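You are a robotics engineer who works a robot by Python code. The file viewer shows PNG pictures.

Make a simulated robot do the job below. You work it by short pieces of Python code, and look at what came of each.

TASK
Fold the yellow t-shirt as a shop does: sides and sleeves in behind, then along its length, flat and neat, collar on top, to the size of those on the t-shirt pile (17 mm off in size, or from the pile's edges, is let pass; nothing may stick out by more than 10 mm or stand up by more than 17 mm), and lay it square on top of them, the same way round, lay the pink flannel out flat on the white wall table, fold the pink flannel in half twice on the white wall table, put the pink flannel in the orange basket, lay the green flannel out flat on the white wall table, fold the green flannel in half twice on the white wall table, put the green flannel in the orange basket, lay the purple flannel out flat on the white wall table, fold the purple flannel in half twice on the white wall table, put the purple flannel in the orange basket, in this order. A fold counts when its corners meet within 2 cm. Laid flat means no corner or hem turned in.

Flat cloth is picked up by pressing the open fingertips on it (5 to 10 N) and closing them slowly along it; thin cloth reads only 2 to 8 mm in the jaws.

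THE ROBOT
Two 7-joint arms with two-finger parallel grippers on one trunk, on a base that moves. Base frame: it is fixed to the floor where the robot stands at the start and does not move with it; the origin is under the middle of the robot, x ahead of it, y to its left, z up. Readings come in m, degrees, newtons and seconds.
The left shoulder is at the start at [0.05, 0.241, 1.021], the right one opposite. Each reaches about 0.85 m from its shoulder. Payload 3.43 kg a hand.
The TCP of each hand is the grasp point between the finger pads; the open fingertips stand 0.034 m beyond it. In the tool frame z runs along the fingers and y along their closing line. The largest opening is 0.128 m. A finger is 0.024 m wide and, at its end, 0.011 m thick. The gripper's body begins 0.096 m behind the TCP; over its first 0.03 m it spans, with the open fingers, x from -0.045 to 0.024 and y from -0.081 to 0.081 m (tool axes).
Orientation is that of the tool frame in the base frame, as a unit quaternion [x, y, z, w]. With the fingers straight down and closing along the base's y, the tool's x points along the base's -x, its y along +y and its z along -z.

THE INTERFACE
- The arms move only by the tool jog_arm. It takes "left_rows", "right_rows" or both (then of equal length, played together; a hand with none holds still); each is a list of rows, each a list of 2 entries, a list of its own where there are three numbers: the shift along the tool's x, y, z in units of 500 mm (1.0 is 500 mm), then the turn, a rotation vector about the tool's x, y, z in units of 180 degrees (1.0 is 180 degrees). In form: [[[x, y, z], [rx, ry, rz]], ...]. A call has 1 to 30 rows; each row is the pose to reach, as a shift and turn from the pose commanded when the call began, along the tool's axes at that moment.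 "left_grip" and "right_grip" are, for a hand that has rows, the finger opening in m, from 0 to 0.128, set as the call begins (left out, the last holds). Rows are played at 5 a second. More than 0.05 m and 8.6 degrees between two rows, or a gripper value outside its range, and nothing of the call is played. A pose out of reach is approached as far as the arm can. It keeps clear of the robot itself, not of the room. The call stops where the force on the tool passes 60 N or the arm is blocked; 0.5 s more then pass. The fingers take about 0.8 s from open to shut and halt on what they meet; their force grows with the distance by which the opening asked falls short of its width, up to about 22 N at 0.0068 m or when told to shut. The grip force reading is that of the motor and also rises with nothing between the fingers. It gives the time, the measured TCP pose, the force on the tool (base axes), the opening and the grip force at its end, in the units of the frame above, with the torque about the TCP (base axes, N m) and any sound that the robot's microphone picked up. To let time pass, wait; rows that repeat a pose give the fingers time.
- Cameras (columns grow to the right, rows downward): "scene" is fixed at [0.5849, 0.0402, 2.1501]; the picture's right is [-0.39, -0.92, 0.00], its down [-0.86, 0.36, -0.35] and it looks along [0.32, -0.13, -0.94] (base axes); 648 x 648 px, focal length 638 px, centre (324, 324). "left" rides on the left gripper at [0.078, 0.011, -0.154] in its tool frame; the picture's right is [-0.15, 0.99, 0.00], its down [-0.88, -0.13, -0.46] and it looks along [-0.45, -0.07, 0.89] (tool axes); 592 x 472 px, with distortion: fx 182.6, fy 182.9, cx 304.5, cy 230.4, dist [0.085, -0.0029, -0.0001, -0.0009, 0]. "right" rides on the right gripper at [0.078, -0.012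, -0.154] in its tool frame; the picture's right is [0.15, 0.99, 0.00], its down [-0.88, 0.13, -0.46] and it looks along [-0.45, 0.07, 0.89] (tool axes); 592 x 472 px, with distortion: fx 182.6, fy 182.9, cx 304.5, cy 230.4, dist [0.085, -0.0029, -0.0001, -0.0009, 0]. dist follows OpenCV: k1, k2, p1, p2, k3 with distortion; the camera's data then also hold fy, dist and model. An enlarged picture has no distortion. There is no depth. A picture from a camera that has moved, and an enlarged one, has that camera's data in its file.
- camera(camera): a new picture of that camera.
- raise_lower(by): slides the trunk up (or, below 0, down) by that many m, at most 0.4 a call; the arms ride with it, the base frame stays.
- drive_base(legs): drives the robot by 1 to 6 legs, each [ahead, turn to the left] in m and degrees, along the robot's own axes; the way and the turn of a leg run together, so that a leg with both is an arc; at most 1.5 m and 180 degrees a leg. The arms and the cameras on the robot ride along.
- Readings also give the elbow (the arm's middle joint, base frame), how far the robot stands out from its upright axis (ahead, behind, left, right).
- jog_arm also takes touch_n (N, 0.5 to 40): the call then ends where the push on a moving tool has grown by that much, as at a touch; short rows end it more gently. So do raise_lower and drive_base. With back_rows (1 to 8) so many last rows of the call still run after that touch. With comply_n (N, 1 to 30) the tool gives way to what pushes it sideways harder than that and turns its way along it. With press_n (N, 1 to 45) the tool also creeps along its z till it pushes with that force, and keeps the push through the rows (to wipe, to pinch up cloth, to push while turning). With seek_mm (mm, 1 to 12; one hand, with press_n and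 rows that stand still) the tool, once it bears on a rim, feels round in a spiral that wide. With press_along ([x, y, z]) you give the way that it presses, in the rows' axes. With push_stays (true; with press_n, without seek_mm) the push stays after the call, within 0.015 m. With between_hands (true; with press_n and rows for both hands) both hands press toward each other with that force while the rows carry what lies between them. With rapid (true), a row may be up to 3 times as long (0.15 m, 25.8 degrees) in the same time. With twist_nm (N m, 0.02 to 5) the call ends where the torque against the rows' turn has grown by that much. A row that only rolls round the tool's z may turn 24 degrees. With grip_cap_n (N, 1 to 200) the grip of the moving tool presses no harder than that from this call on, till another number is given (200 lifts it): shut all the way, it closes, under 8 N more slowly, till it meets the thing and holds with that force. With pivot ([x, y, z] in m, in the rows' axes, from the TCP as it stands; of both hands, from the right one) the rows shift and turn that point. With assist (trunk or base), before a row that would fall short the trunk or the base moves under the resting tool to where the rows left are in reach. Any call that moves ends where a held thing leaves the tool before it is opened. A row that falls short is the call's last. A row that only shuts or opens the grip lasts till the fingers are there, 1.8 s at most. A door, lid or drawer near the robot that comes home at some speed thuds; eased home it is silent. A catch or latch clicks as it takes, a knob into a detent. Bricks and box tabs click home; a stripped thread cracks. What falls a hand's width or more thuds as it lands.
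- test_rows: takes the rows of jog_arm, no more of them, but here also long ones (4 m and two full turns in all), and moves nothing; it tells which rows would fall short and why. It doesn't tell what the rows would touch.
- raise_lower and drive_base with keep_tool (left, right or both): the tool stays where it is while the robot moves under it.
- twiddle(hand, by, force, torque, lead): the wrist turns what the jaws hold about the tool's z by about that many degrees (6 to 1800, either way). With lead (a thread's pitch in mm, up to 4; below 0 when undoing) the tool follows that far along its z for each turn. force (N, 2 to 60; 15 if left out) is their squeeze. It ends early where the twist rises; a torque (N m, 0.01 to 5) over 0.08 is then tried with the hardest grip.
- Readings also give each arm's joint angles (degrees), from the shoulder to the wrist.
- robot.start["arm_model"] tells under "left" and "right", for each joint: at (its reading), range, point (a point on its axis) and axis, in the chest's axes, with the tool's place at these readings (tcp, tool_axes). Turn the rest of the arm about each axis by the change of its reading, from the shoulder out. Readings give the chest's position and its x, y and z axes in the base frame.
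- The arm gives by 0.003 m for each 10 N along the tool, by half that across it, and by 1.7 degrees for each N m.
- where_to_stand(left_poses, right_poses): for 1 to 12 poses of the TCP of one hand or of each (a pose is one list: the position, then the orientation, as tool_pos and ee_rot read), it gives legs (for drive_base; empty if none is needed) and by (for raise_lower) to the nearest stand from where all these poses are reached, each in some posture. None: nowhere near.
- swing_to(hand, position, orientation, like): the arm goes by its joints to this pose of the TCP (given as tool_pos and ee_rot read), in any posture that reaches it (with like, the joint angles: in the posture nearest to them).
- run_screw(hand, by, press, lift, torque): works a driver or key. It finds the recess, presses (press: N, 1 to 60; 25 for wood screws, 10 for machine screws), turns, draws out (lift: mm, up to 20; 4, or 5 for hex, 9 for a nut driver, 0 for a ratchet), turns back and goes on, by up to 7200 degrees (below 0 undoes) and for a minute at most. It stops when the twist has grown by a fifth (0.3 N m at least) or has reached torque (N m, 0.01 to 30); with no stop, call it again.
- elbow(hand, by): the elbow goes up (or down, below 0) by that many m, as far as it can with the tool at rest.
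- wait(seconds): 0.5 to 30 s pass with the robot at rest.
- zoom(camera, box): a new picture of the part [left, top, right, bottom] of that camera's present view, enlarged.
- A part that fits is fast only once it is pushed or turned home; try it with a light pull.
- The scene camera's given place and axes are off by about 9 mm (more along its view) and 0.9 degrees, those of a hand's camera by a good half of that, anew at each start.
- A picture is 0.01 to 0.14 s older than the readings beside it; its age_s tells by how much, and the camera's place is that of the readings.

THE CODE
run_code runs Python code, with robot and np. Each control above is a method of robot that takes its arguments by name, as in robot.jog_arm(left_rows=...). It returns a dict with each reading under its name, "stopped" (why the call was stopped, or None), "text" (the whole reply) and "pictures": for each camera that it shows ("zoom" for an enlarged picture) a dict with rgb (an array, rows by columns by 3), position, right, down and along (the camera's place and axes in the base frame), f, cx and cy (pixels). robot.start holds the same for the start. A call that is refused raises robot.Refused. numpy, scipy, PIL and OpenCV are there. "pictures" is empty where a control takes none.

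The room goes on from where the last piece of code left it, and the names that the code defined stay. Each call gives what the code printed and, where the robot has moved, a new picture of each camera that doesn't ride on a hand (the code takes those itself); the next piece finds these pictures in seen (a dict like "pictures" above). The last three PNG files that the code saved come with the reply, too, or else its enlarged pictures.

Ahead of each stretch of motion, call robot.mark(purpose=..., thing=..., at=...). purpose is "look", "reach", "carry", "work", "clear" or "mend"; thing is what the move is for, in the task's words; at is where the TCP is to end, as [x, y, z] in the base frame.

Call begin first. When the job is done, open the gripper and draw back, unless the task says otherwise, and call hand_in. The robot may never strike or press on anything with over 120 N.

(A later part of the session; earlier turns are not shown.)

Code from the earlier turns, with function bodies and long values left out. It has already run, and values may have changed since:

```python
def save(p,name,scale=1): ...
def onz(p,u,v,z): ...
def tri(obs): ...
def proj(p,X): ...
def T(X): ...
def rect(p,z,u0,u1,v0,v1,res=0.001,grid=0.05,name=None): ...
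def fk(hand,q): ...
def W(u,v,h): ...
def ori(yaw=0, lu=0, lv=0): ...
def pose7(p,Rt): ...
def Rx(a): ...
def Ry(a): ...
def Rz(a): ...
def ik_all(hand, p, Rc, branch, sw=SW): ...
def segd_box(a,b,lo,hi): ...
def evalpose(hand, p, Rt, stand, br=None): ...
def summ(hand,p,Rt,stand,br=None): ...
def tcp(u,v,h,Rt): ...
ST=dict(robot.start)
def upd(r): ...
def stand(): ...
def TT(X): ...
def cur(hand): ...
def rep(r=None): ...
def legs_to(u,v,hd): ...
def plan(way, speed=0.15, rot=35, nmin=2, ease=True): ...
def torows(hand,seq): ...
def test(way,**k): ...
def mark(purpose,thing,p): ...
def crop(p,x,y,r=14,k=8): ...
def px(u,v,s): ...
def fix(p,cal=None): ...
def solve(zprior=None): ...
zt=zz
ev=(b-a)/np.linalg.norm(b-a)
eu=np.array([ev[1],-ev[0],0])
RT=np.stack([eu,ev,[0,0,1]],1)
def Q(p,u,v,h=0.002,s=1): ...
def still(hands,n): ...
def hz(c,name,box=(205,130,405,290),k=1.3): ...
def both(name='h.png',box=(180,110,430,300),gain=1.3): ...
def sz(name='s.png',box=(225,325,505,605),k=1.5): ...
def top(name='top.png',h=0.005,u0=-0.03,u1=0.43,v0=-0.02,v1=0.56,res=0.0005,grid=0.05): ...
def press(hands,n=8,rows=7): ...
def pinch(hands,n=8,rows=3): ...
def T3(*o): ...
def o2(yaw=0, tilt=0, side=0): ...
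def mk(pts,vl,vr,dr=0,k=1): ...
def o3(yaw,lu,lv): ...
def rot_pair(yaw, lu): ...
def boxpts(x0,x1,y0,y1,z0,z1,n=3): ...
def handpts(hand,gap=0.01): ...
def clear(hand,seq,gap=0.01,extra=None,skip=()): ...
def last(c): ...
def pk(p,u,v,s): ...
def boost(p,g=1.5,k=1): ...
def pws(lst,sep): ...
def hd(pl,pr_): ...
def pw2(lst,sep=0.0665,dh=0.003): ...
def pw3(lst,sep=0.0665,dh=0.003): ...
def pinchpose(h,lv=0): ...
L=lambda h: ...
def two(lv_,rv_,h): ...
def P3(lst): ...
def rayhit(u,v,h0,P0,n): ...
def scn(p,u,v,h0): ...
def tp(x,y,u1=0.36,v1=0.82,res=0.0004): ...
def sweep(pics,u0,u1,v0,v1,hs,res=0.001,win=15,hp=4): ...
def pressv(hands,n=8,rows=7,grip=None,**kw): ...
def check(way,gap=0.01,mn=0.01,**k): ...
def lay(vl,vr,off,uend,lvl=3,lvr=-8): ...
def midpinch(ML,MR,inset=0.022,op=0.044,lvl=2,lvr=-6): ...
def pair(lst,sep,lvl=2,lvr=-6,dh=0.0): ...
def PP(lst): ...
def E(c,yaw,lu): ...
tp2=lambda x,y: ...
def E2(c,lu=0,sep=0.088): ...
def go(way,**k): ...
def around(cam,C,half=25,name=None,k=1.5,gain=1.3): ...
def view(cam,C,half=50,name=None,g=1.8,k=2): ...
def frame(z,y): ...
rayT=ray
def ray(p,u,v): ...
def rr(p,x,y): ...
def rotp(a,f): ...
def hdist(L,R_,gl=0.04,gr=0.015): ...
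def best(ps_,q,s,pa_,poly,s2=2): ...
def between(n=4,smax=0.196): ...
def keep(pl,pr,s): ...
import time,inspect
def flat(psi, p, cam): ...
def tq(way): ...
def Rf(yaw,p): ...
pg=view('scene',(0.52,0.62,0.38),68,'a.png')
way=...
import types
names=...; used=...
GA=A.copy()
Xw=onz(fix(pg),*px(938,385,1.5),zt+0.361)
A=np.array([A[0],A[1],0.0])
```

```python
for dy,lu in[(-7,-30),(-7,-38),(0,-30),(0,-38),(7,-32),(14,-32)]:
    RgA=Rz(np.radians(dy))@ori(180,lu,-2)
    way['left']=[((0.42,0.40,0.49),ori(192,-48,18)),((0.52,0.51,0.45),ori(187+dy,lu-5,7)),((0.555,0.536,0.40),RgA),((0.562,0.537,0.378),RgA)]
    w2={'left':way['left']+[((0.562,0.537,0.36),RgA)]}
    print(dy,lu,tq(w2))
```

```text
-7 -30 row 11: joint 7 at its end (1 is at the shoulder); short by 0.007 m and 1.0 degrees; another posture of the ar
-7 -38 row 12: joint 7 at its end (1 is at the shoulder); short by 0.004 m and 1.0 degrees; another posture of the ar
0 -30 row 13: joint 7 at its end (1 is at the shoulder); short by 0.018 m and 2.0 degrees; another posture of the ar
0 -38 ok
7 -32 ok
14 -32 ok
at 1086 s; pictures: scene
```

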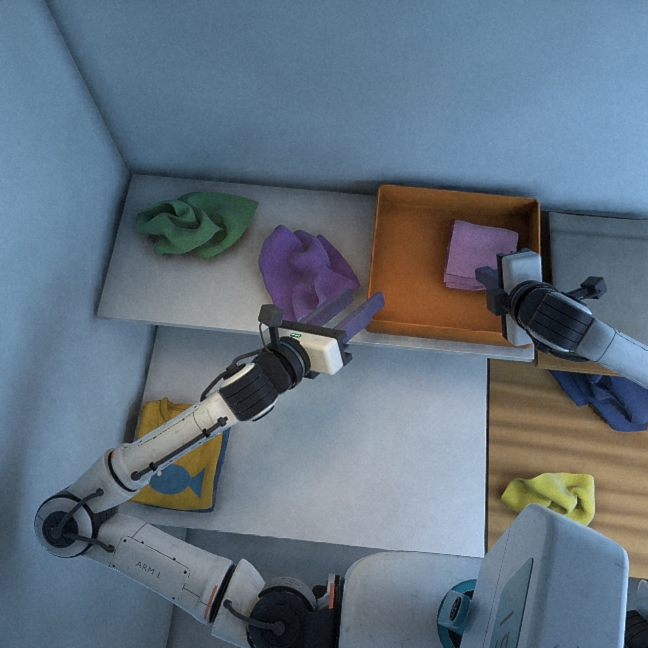

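```python
RgA=Rz(np.radians(2))@ori(180,-38,-1.5)
way['left']=[((0.42,0.40,0.49),ori(192,-48,18)),((0.52,0.51,0.45),ori(188,-42,7)),((0.557,0.538,0.40),RgA),((0.565,0.54,0.379),RgA)]
if check(way,0.036,skip=('basket',),mn=0.005):
    r=go(way,grip={'left':0.036,'right':0.05})
    pl_=view('left',(0.56,0.54,0.36),60,'c.png',g=2.2)
```

```text
left {'shelf': (0.009, 'fing', 22), 'back': (0.032, 'fing', 22)}
right {}
hands 0.161 0 of 23
23 rows; every row is in reach
stopped: None t 1090.8 {"left joints allow a turn about the tool's z of": [0.0, -340.0], "right joints allow a turn about the tool's z of": [210.0, -160.0], 'stops so far': 1}
stand [-0.169  0.132  0.4    1.224] out [0.75, 0.28, 0.5, 0.59]
left tip [0.5657 0.5402 0.3795] z [ 0.62  0.04 -0.79] x [0.79 0.03 0.62] gap 0.0358 gf 0.1 F [-0.3  2.7  1.8] el [0.11 0.57 0.51] q [ 101   43  -84   56   79  -68 -165]
right tip [0.2304 0.0702 0.4602] z [ 0.15  0.88 -0.44] x [0.08 0.43 0.9 ] gap 0.0502 gf 0.0 F [0.5 1.8 1. ] el [ 0.02 -0.39  0.46] q [ 82  67 -57 122 -53  54 -27]
at 1091 s; pictures: scene, c.png
```

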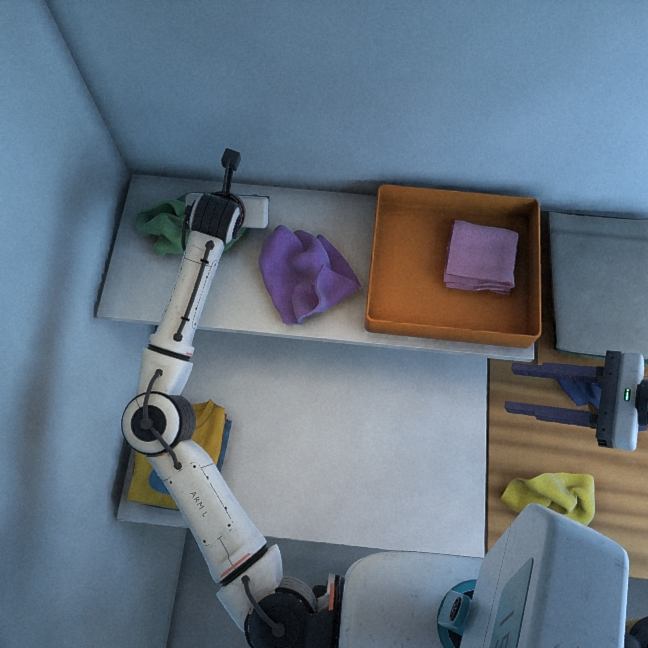

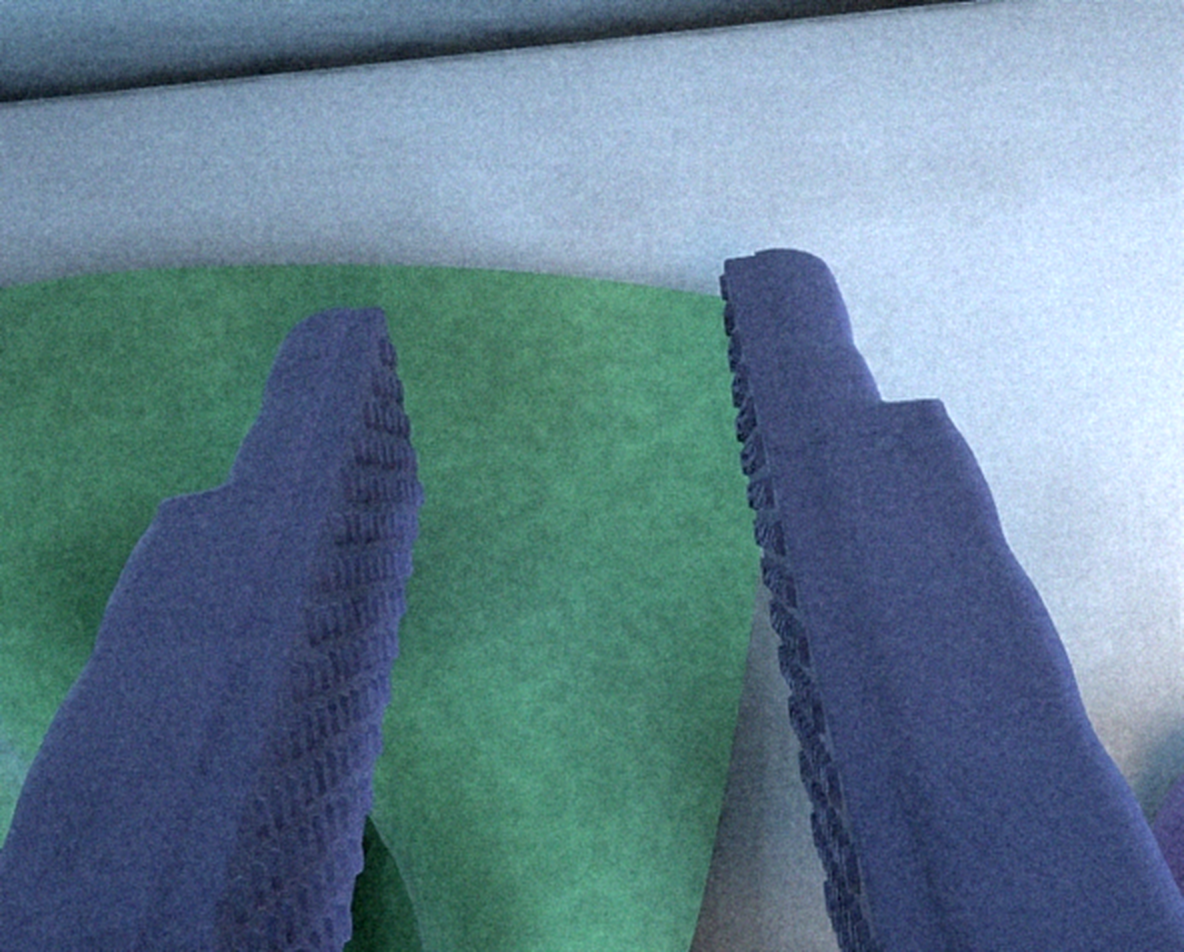

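```python
for x,y in[(715,297),(400,266),(757,590),(715,830)]: print(Q(pl_,x,y,0.361,2))
```

```text
[0.5812 0.5249 0.361 ]
[0.5889 0.5633 0.361 ]
[0.545  0.5227 0.361 ]
[0.5177 0.5296 0.361 ]
at 1091 s; pictures: none, as the robot has not moved
```

```python
r=go({'left':[((0.569,0.543,0.371),RgA)]},speed=0.03,quiet=True)
pressv(['left'],8,7);r=pressv(['left'],8,3,grip=0.0)
pl_=view('left',(0.56,0.54,0.36),60,'c.png',g=2.2)
```

```text
stopped: None t 1093.7 {'left_mean force': [0.63, 2.06, 3.48], 'right_mean force': [0.17, 1.58, 1.99], "left joints allow a turn about the tool's z of": [10.0, -340.0], 'stops so far': 1}
stand [-0.169  0.132  0.4    1.224] out [0.75, 0.28, 0.5, 0.59]
left tip [0.5685 0.5424 0.3634] z [ 0.62  0.05 -0.78] x [0.78 0.03 0.62] gap 0.0358 gf 0.1 F [0.1 2.9 6.5] el [0.11 0.57 0.51] q [  99   44  -85   57   77  -67 -164]
right tip [0.2301 0.07   0.4606] z [ 0.15  0.88 -0.44] x [0.08 0.43 0.9 ] gap 0.0502 gf 0.0 F [0.7 1.8 1.6] el [ 0.02 -0.39  0.46] q [ 82  67 -57 122 -53  54 -26]
stopped: None t 1096.1 {'left_mean force': [1.17, 2.77, 7.94], 'right_mean force': [1.23, 2.04, 1.2], "left joints allow a turn about the tool's z of": [10.0, -340.0], 'stops so far': 1}
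stand [-0.169  0.132  0.4    1.224] out [0.75, 0.28, 0.5, 0.59]
left tip [0.5682 0.5419 0.3632] z [ 0.62  0.05 -0.78] x [0.78 0.03 0.62] gap 0.0034 gf 16.2 F [-0.2  2.9  8.1] el [0.11 0.57 0.51] q [  99   44  -84   57   77  -66 -163]
right tip [0.23   0.0698 0.4607] z [ 0.15  0.88 -0.44] x [0.08 0.43 0.9 ] gap 0.0502 gf 0.2 F [0.2 2.4 1.1] el [ 0.02 -0.39  0.46] q [ 82  67 -57 122 -53  54 -26]
at 1096 s; pictures: scene, c.png
```

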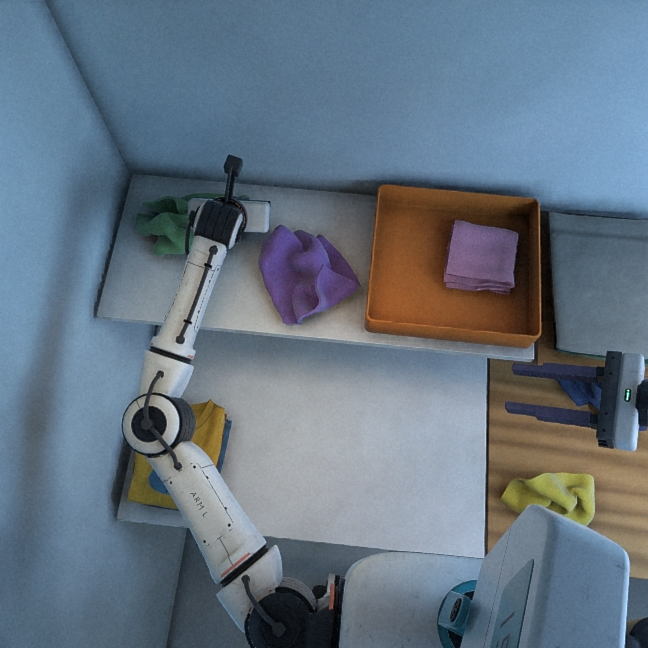

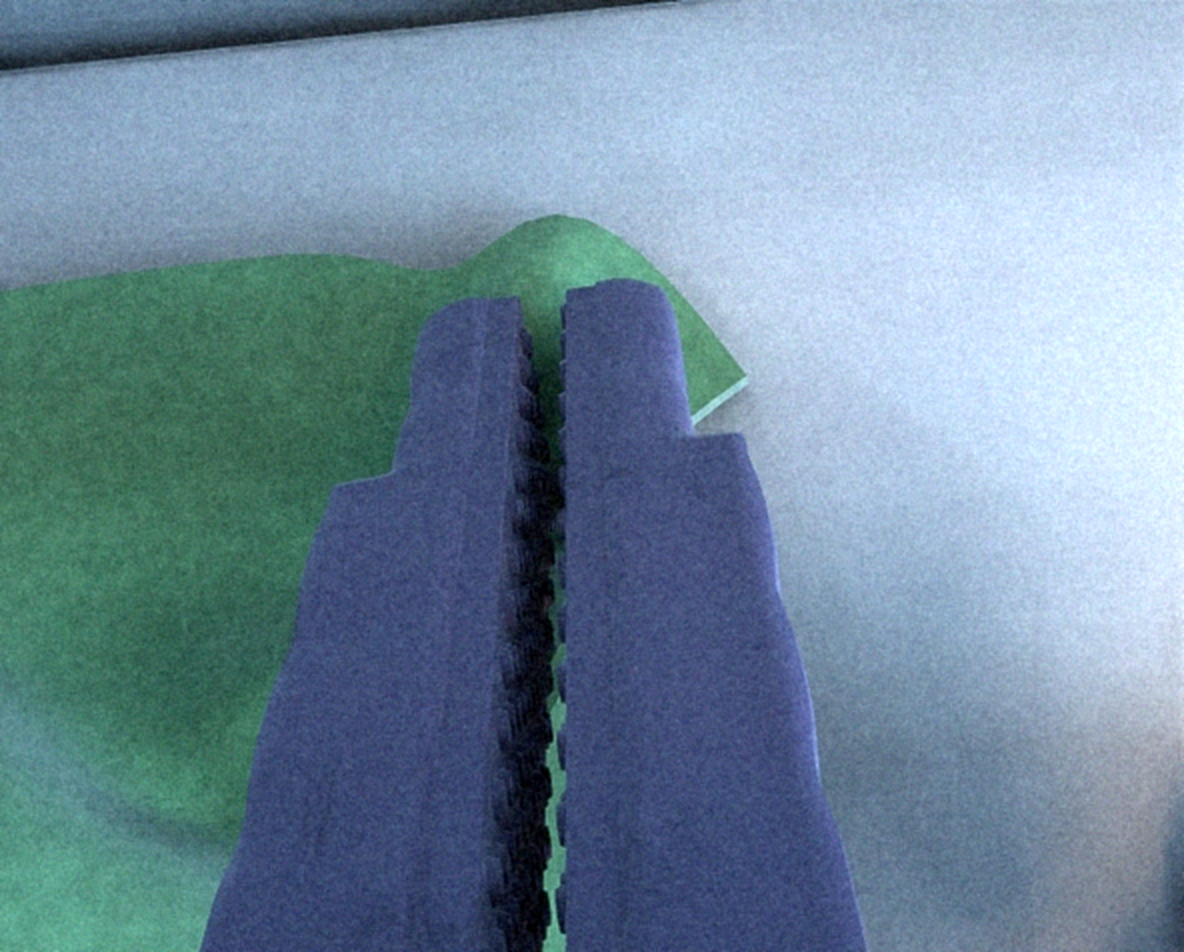

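```python
mark('carry','green flannel',(0.24,0.36,0.46))
way={'left':[((0.56,0.55,0.40),ori(186,-40,0)),((0.51,0.585,0.52),ori(200,-45,0)),((0.42,0.59,0.62),ori(215,-48,3)),((0.29,0.57,0.63),ori(235,-40,5)),((0.235,0.49,0.56),ori(255,-30,0)),((0.235,0.36,0.47),ori(270,-22,-6))]}
if check(way,0.004,skip=('basket',),mn=0.005):
    r=go({'left':way['left'][:3]},speed=0.14)
    print(ST['left_finger_gap'])
    if ST['left_finger_gap']>0.002:
        r=go({'left':way['left'][3:]},speed=0.16)
    pr_=view('right',(0.235,0.36,0.33),130,'c.png',g=1.6)
```

```text
left {'shelf': (0.002, 'fing', 0), 'back': (0.031, 'fing', 0)}
hands 0.251 25 of 26
26 rows; every row is in reach
*** NOT OK
at 1096 s; pictures: scene
```

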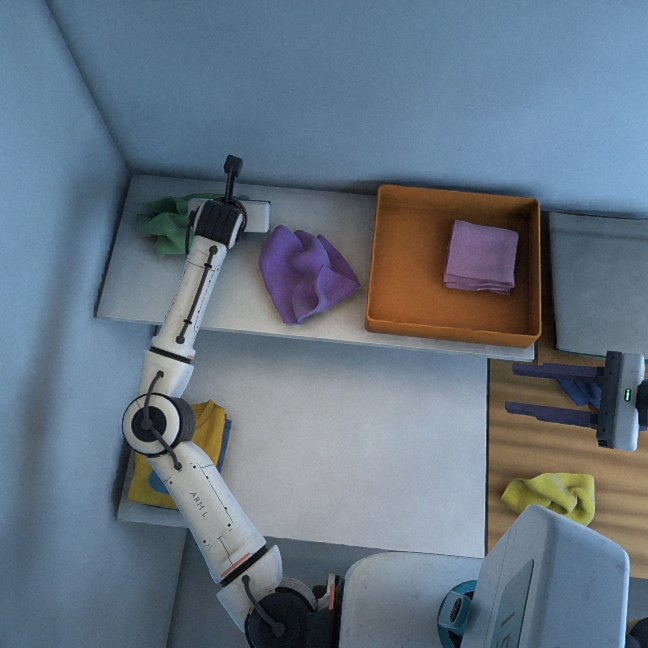

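```python
r=go({'left':way['left'][:3]},speed=0.14)
if ST['left_finger_gap']>0.002 and not r['stopped']:
    r=go({'left':way['left'][3:]},speed=0.16)
pr_=view('right',(0.235,0.36,0.33),130,'c.png',g=1.6)
```

```text
stopped: None t 1099.1 {"left joints allow a turn about the tool's z of": [30.0, -310.0], 'stops so far': 1}
stand [-0.169  0.132  0.4    1.225] out [0.61, 0.28, 0.56, 0.59]
left tip [0.4233 0.5905 0.6172] z [ 0.73 -0.05 -0.68] x [0.58 0.57 0.58] gap 0.0032 gf 14.9 F [ 0.3  2.3 -0.6] el [0.03 0.62 0.57] q [ 124   57  -73   66   84  -92 -138]
right tip [0.2306 0.07   0.4604] z [ 0.15  0.88 -0.44] x [0.08 0.43 0.9 ] gap 0.0502 gf 0.0 F [-0.9  1.4  2.2] el [ 0.02 -0.39  0.46] q [ 82  67 -57 122 -53  54 -27]
stopped: None t 1103.2 {"left joints allow a turn about the tool's z of": [150.0, -200.0], 'stops so far': 1}
stand [-0.169  0.132  0.4    1.225] out [0.44, 0.28, 0.52, 0.59]
left tip [0.2345 0.3606 0.4691] z [ 0.38  0.11 -0.92] x [-0.03  0.99  0.1 ] gap 0.0029 gf 14.6 F [ 0.4  2.8 -0.1] el [0.04 0.6  0.61] q [ 132   50  -87  116  107 -106  -23]
right tip [0.2304 0.0702 0.4605] z [ 0.15  0.88 -0.44] x [0.08 0.43 0.9 ] gap 0.0502 gf 0.0 F [-0.7  2.3  1.2] el [ 0.02 -0.39  0.46] q [ 82  67 -57 122 -53  54 -27]
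at 1106 s; pictures: scene, c.png
```

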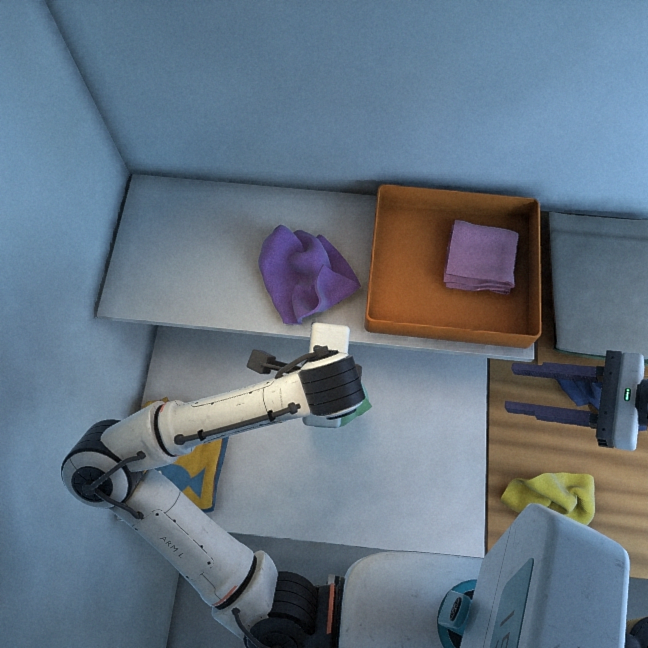

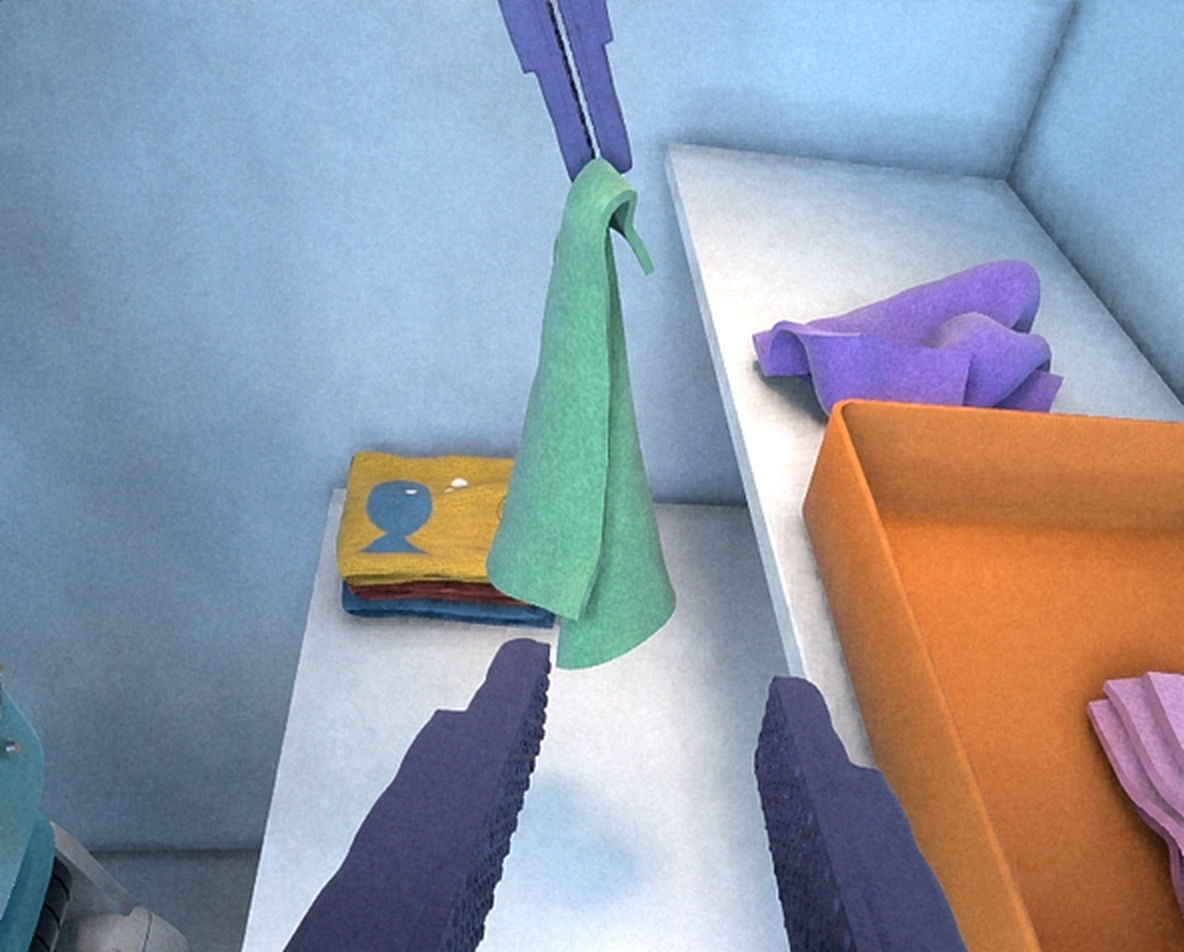

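```python
mark('carry','green flannel',(0.10,0.30,0.37))
r=upd(robot.drive_base(legs=[[-0.169,0]]));print(r['stopped'],stand())
r=upd(robot.raise_lower(by=-0.08));rep(r)
cL=cur('left')[0]
pr_=view('right',tuple(cL-[0,0,0.15]),110,'c.png',g=1.6)
pl_=view('left',tuple(cL-[0,0,0.1]),90,'b.png',g=1.6)
ps=view('scene',tuple(cL-[0,0,0.15]),60,'a.png')
```

```text
None (np.float64(-0.3381333002781433), np.float64(0.12962150998153185), np.float64(0.5001525689070299), 1.2252)
stopped: None t 1110.8 {'stops so far': 1}
stand [-0.339  0.13   0.5    1.145] out [0.44, 0.28, 0.52, 0.59]
left tip [0.0649 0.3591 0.3902] z [ 0.37  0.1  -0.92] x [-0.03  0.99  0.1 ] gap 0.0029 gf 14.6 F [1.5 1.2 0.2] el [-0.13  0.6   0.53] q [ 132   50  -87  115  108 -106  -24]
right tip [0.0607 0.0682 0.381 ] z [ 0.15  0.88 -0.44] x [0.08 0.43 0.9 ] gap 0.0502 gf 0.0 F [0.3 0.5 0. ] el [-0.15 -0.39  0.38] q [ 82  67 -57 122 -53  54 -26]
at 1116 s; pictures: scene, c.png, b.png, a.png
```

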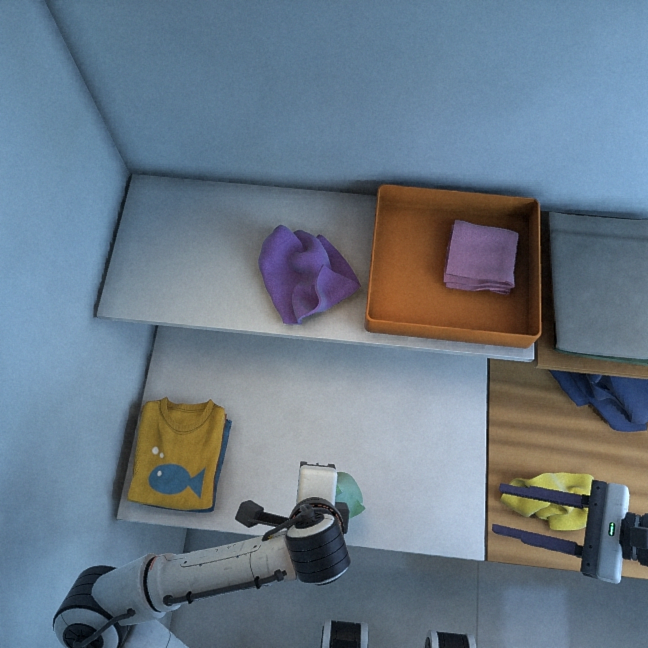

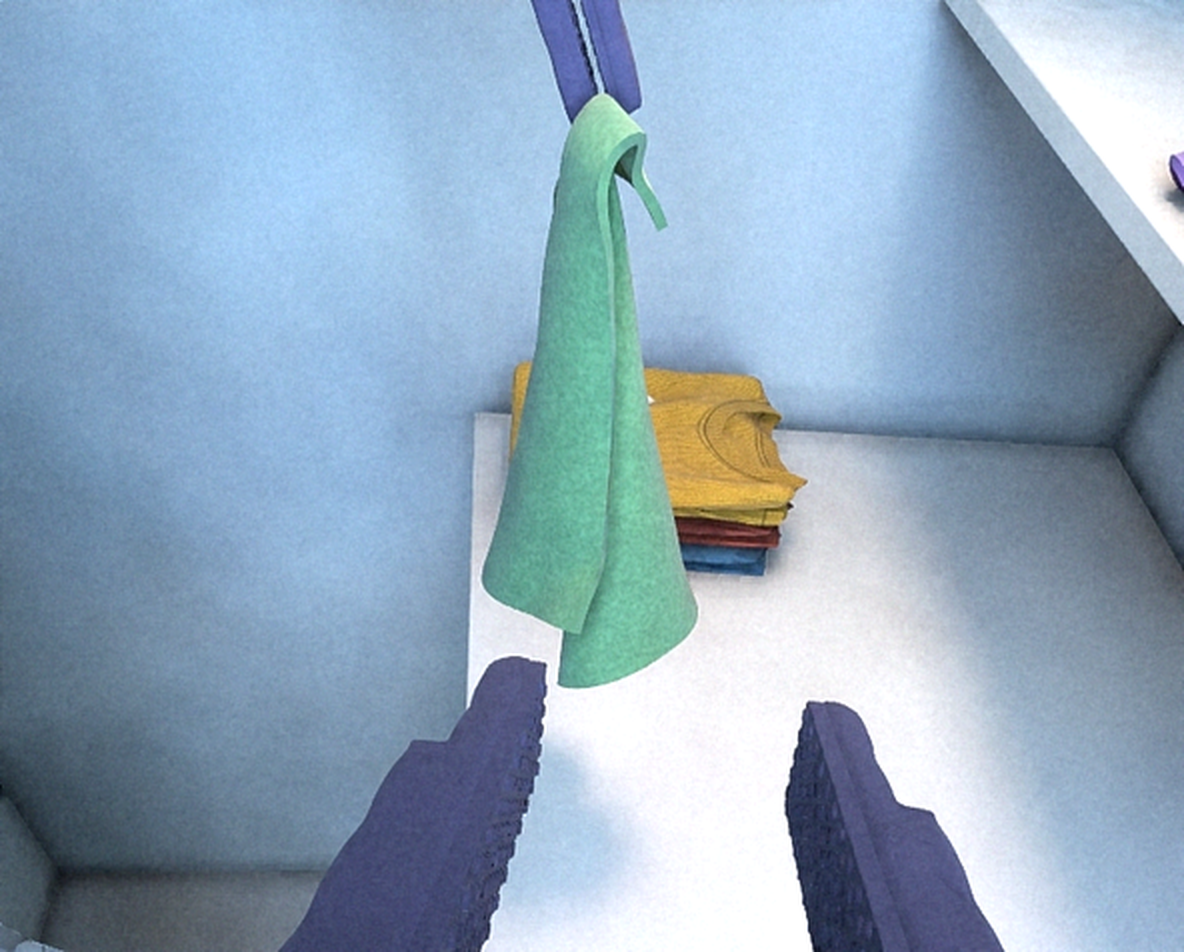

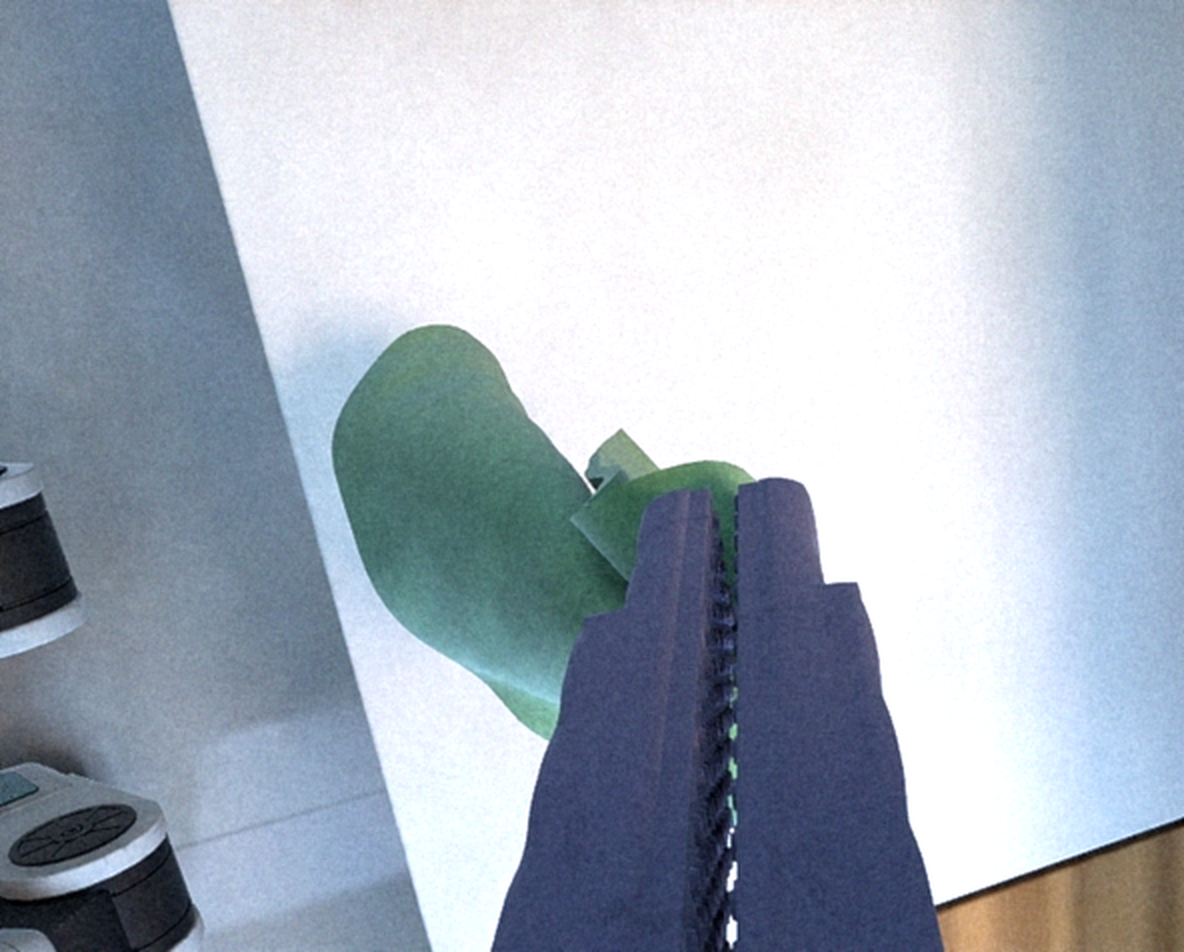

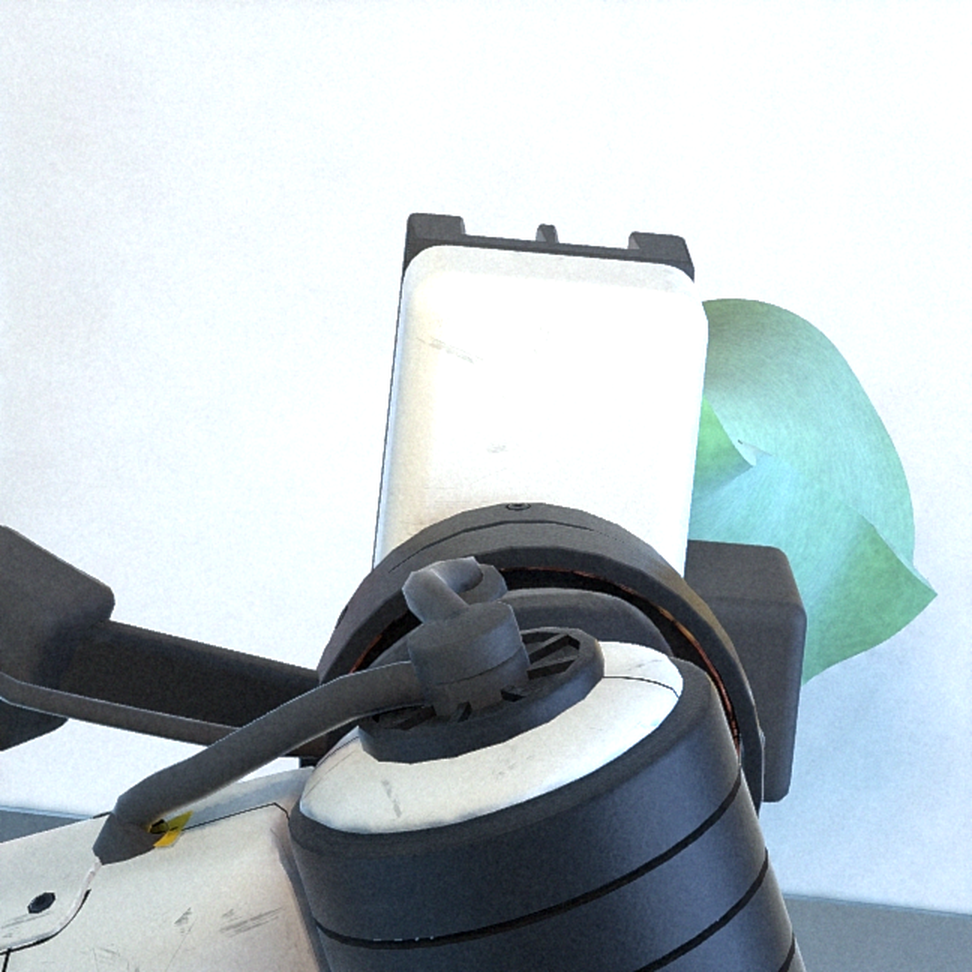

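```python
B=T3(pk(pr_,581,632,2),pk(ps,936,594,1.5));print('corner',B)
print('hem up',T3(pk(pr_,601,570,2),pk(ps,862,515,1.5)),T3(pk(pr_,595,595,2),pk(ps,900,555,1.5)))
print('hem side',T3(pk(pr_,490,598,2),pk(ps,806,680,1.5)),T3(pk(pr_,530,613,2),pk(ps,860,652,1.5)),T3(pk(pr_,555,622,2),pk(ps,900,628,1.5)))
print('A',T3(pk(pr_,664,226,2),pk(pl_,571,519,2)))
```

```text
corner (array([0.0573, 0.2619, 0.2242]), [0.0016, 0.0016])
hem up (array([0.068 , 0.2801, 0.2436]), [0.0006, 0.0006]) (array([0.0632, 0.271 , 0.2374]), [0.0014, 0.0014])
hem side (array([0.0274, 0.2877, 0.2203]), [0.0077, 0.0077]) (array([0.0397, 0.2771, 0.2208]), [0.0024, 0.0024]) (array([0.0479, 0.2691, 0.2231]), [0.0, 0.0])
A (array([0.0688, 0.3602, 0.3464]), [0.0211, 0.0211])
at 1116 s; pictures: none, as the robot has not moved
```

```python
cL,RL=cur('left');M25=Rz(np.radians(-25));tL=np.array([0.12,0.32,0.37])
Bc=tL+M25@(B[0]-cL);hu=M25@np.array([0.37,0.63,0.68]);hs=M25@np.array([-0.75,0.65,-0.13])
def unit(x): x=np.array(x,float);return x/np.linalg.norm(x)
def frm(z,y):
    z=unit(z);y=unit(np.array(y)-z*(np.array(y)@z));return np.column_stack([np.cross(y,z),y,z])
Rb=frm([-0.17,0.97,-0.18],[0.75,0.15,-0.62]);print(Rb.round(2),Bc)
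Gb=Bc+0.014*hu+0.018*hs
mark('reach','green flannel',tuple(Gb))
way={'left':[((0.10,0.335,0.38),Rz(np.radians(-15))@RL),(tL,M25@RL)],'right':[((0.08,0.12,0.29),frm([0,0.93,-0.35],[0.95,0,-0.3])),(Gb-0.065*Rb[:,2],Rb)]}
if check(way,0.04):
    r=go(way,speed=0.1,rot=25,grip={'right':0.04})
    pr_=view('right',tuple(Bc),70,'c.png',g=1.6)
    ps=view('scene',tuple(Bc),45,'a.png')
```

```text
[[ 0.59  0.79 -0.17]
 [ 0.25  0.03  0.97]
 [ 0.77 -0.61 -0.18]] [0.072  0.2351 0.204 ]
left {}
right {}
hands 0.166 9 of 10
10 rows; every row is in reach
stopped: None t 1119.4 {"left joints allow a turn about the tool's z of": [120.0, -230.0], "right joints allow a turn about the tool's z of": [270.0, -150.0], 'stops so far': 1}
stand [-0.339  0.13   0.5    1.145] out [0.52, 0.28, 0.52, 0.49]
left tip [0.1201 0.3203 0.3697] z [ 0.38 -0.06 -0.92] x [0.39 0.92 0.1 ] gap 0.0029 gf 14.0 F [0.6 3.1 1. ] el [-0.1   0.59  0.51] q [123  48 -85 109 103 -97 -51]
right tip [0.0859 0.1935 0.2229] z [-0.17  0.97 -0.18] x [0.59 0.24 0.77] gap 0.0401 gf 0.1 F [-0.9  1.1  0.2] el [-0.07 -0.29  0.26] q [ 57  39 -66  96 -42  50 -37]
at 1120 s; pictures: scene, c.png, a.png
```

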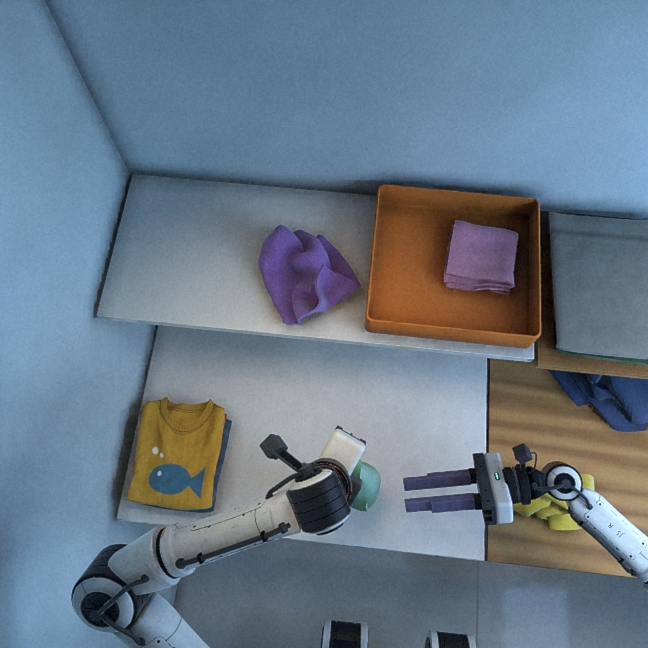

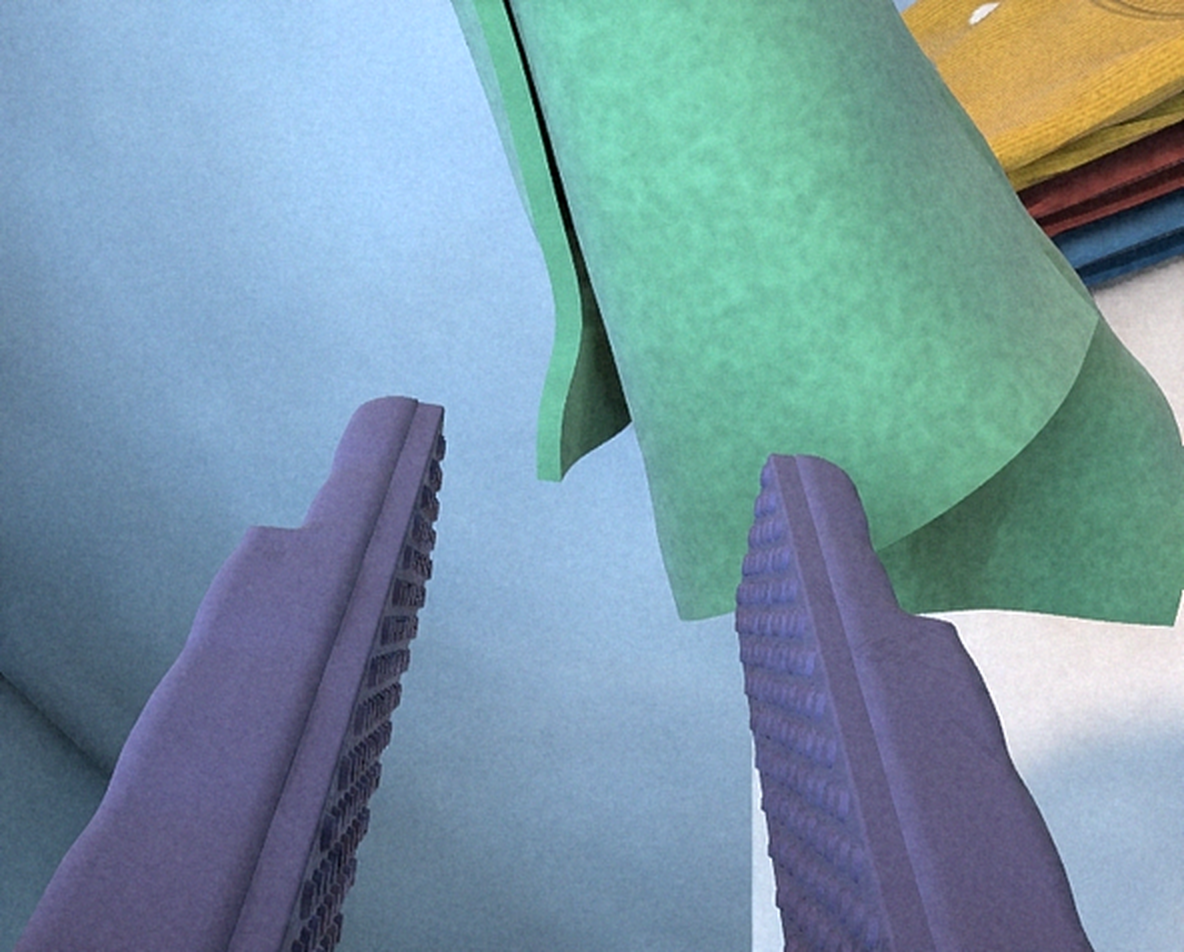

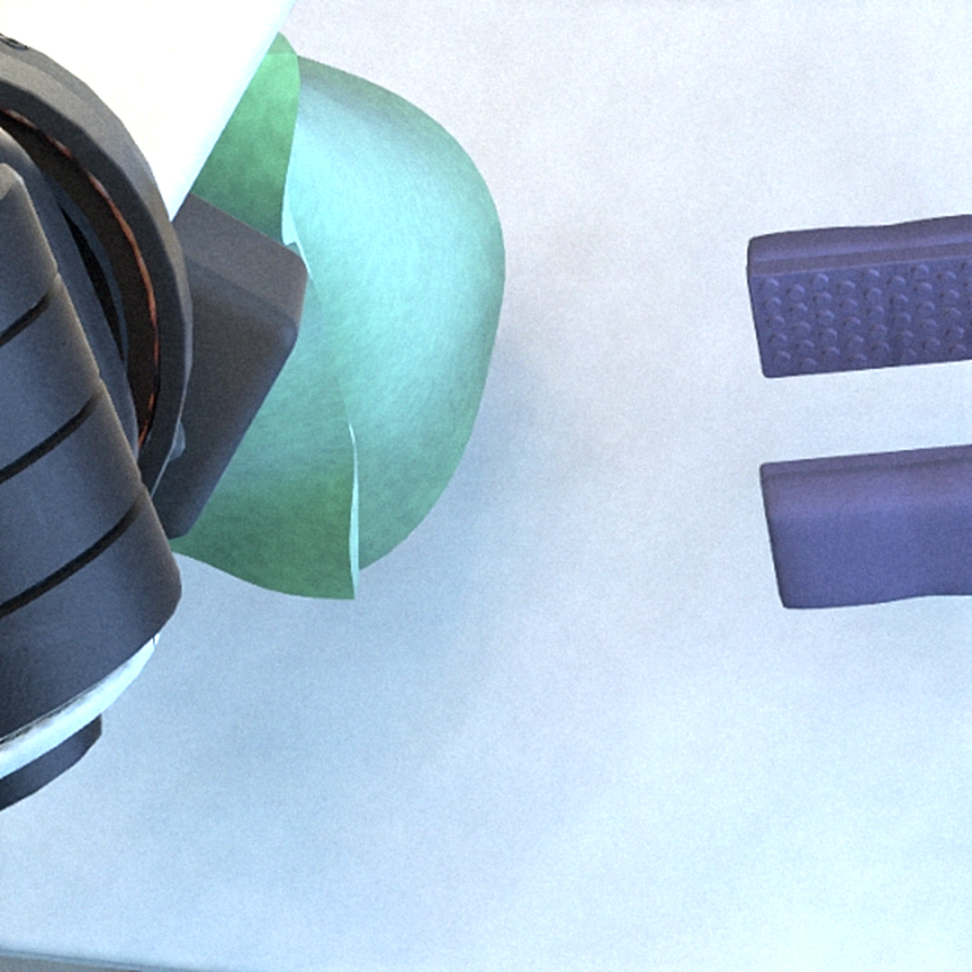

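```python
pr_=view('right',tuple(Bc+[0,0.02,0]),60,'c.png',g=1.6)
ps=view('scene',tuple(Bc+[0,0.02,0]),45,'a.png')
```

```text
at 1120 s; pictures: c.png, a.png
```

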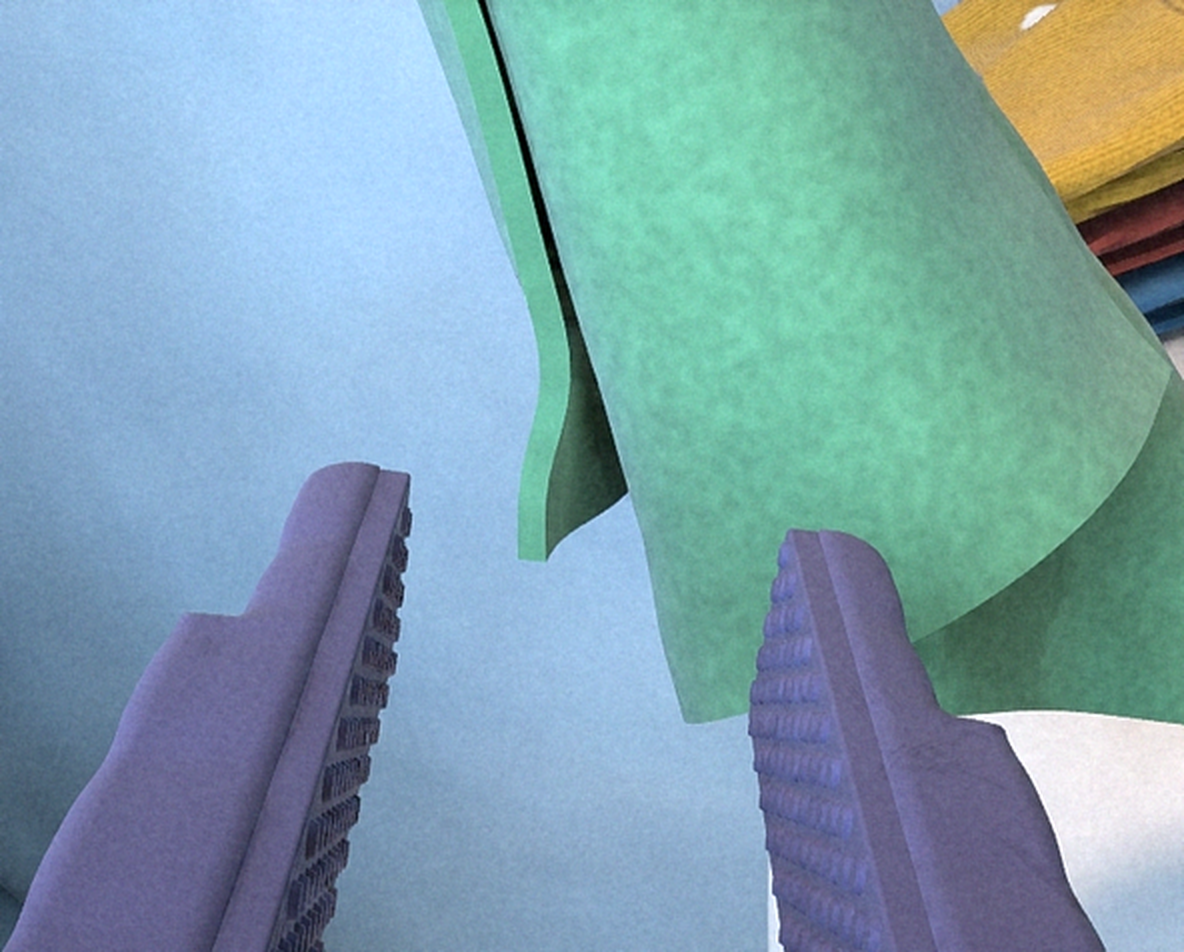

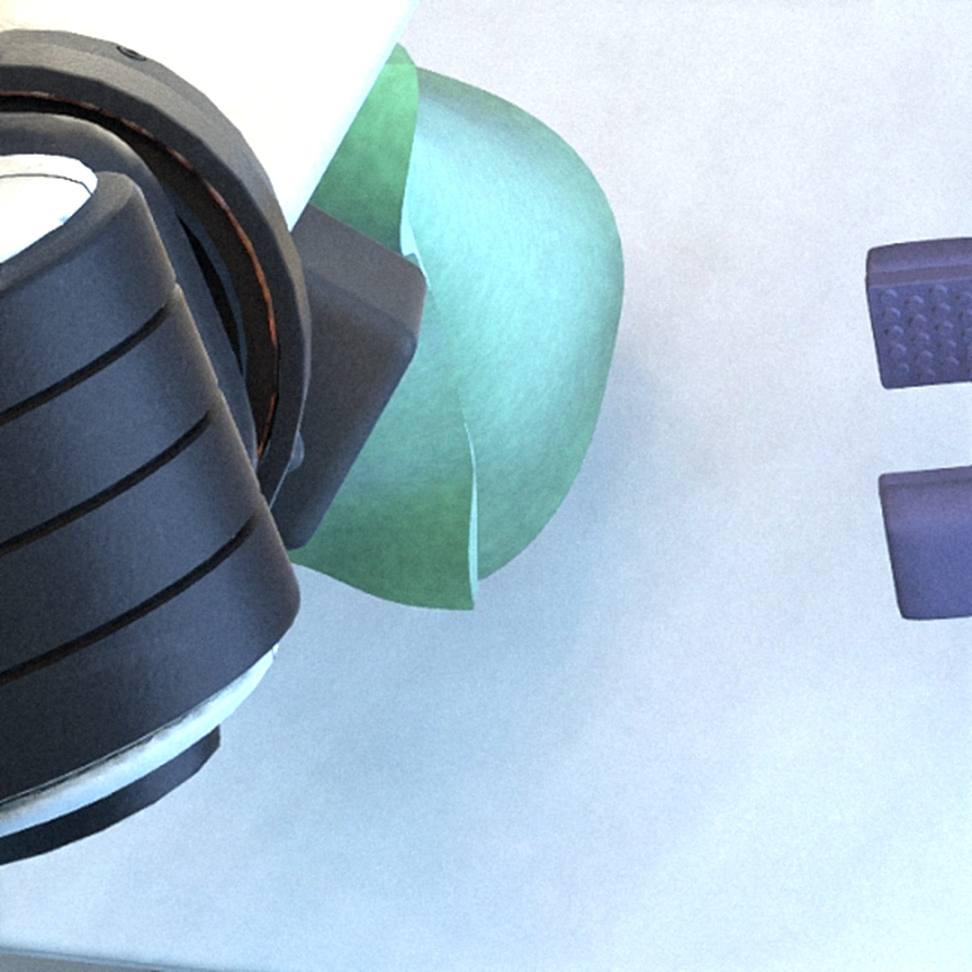

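```python
B=T3(pk(pr_,532,560,2),pk(ps,474,608,1.5));print('corner',B)
print('kink',T3(pk(pr_,555,370,2),pk(ps,472,450,1.5)),T3(pk(pr_,540,460,2),pk(ps,475,530,1.5)))
print('side',T3(pk(pr_,627,492,2),pk(ps,300,562,1.5)),T3(pk(pr_,570,530,2),pk(ps,410,605,1.5)))
print('lobe',T3(pk(pr_,690,722,2),pk(ps,440,595,1.5)),T3(pk(pr_,950,625,2),pk(ps,570,490,1.5)),T3(pk(pr_,1100,520,2),pk(ps,622,290,1.5)))
for x,y in[(650,570),(627,490),(600,400)]:
    o,d=rayT(pr_,x,y,2);print([np.round(o+d*(v-o[1])/d[1],3).tolist() for v in(0.26,0.28,0.3)])
```

```text
corner (array([0.0539, 0.2578, 0.1949]), [0.0003, 0.0003])
kink (array([0.0748, 0.2607, 0.2206]), [0.0017, 0.0017]) (array([0.0644, 0.2591, 0.2092]), [0.0004, 0.0004])
side (array([0.0606, 0.2876, 0.1826]), [0.0015, 0.0015]) (array([0.0553, 0.269 , 0.1903]), [0.0021, 0.0021])
lobe (array([0.0591, 0.2615, 0.1529]), [0.0001, 0.0001]) (array([0.093 , 0.245 , 0.1602]), [0.0154, 0.0154]) (array([0.1229, 0.2375, 0.1746]), [0.0119, 0.0119])
[[0.069, 0.26, 0.184], [0.061, 0.28, 0.172], [0.053, 0.3, 0.16]]
[[0.073, 0.26, 0.198], [0.065, 0.28, 0.187], [0.058, 0.3, 0.177]]
[[0.077, 0.26, 0.213], [0.069, 0.28, 0.204], [0.062, 0.3, 0.194]]
at 1120 s; pictures: none, as the robot has not moved
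```

```python
hu=unit([0.59,0.07,0.80]);hs=unit([0.15,0.93,-0.33]);nb=unit(np.cross(hu,hs))
Rb=frm([0.12,0.95,-0.27],-nb)
Gb=B[0]+0.011*hu+0.021*hs+0.006*nb
way={'right':[(Gb-0.045*Rb[:,2]-0.003*hu,Rb),(Gb-0.012*Rb[:,2]-0.003*hu,Rb),(Gb,Rb)]}
if check(way,0.026):
    r=go(way,speed=[0.08,0.05,0.03],grip={'right':0.026})
    pr_=view('right',tuple(Gb),50,'c.png',g=1.6)
    ps=view('scene',tuple(Gb),40,'a.png')
```

```text
right {}
hands 0.148 6 of 7
7 rows; every row is in reach
stopped: None t 1122.4 {"right joints allow a turn about the tool's z of": [330.0, -200.0], 'stops so far': 1}
stand [-0.339  0.13   0.5    1.145] out [0.48, 0.28, 0.52, 0.45]
left tip [0.1202 0.3202 0.3697] z [ 0.38 -0.06 -0.92] x [0.39 0.92 0.1 ] gap 0.0029 gf 14.7 F [1.2 3.4 0.7] el [-0.11  0.59  0.51] q [124  48 -86 109 103 -96 -51]
right tip [0.0587 0.2801 0.1995] z [ 0.12  0.95 -0.28] x [0.61 0.15 0.78] gap 0.0263 gf 0.1 F [-0.7 -0.4  1.7] el [-0.01 -0.25  0.39] q [  91   31 -114  116  -63   -6    1]
at 1123 s; pictures: scene, c.png, a.png
```

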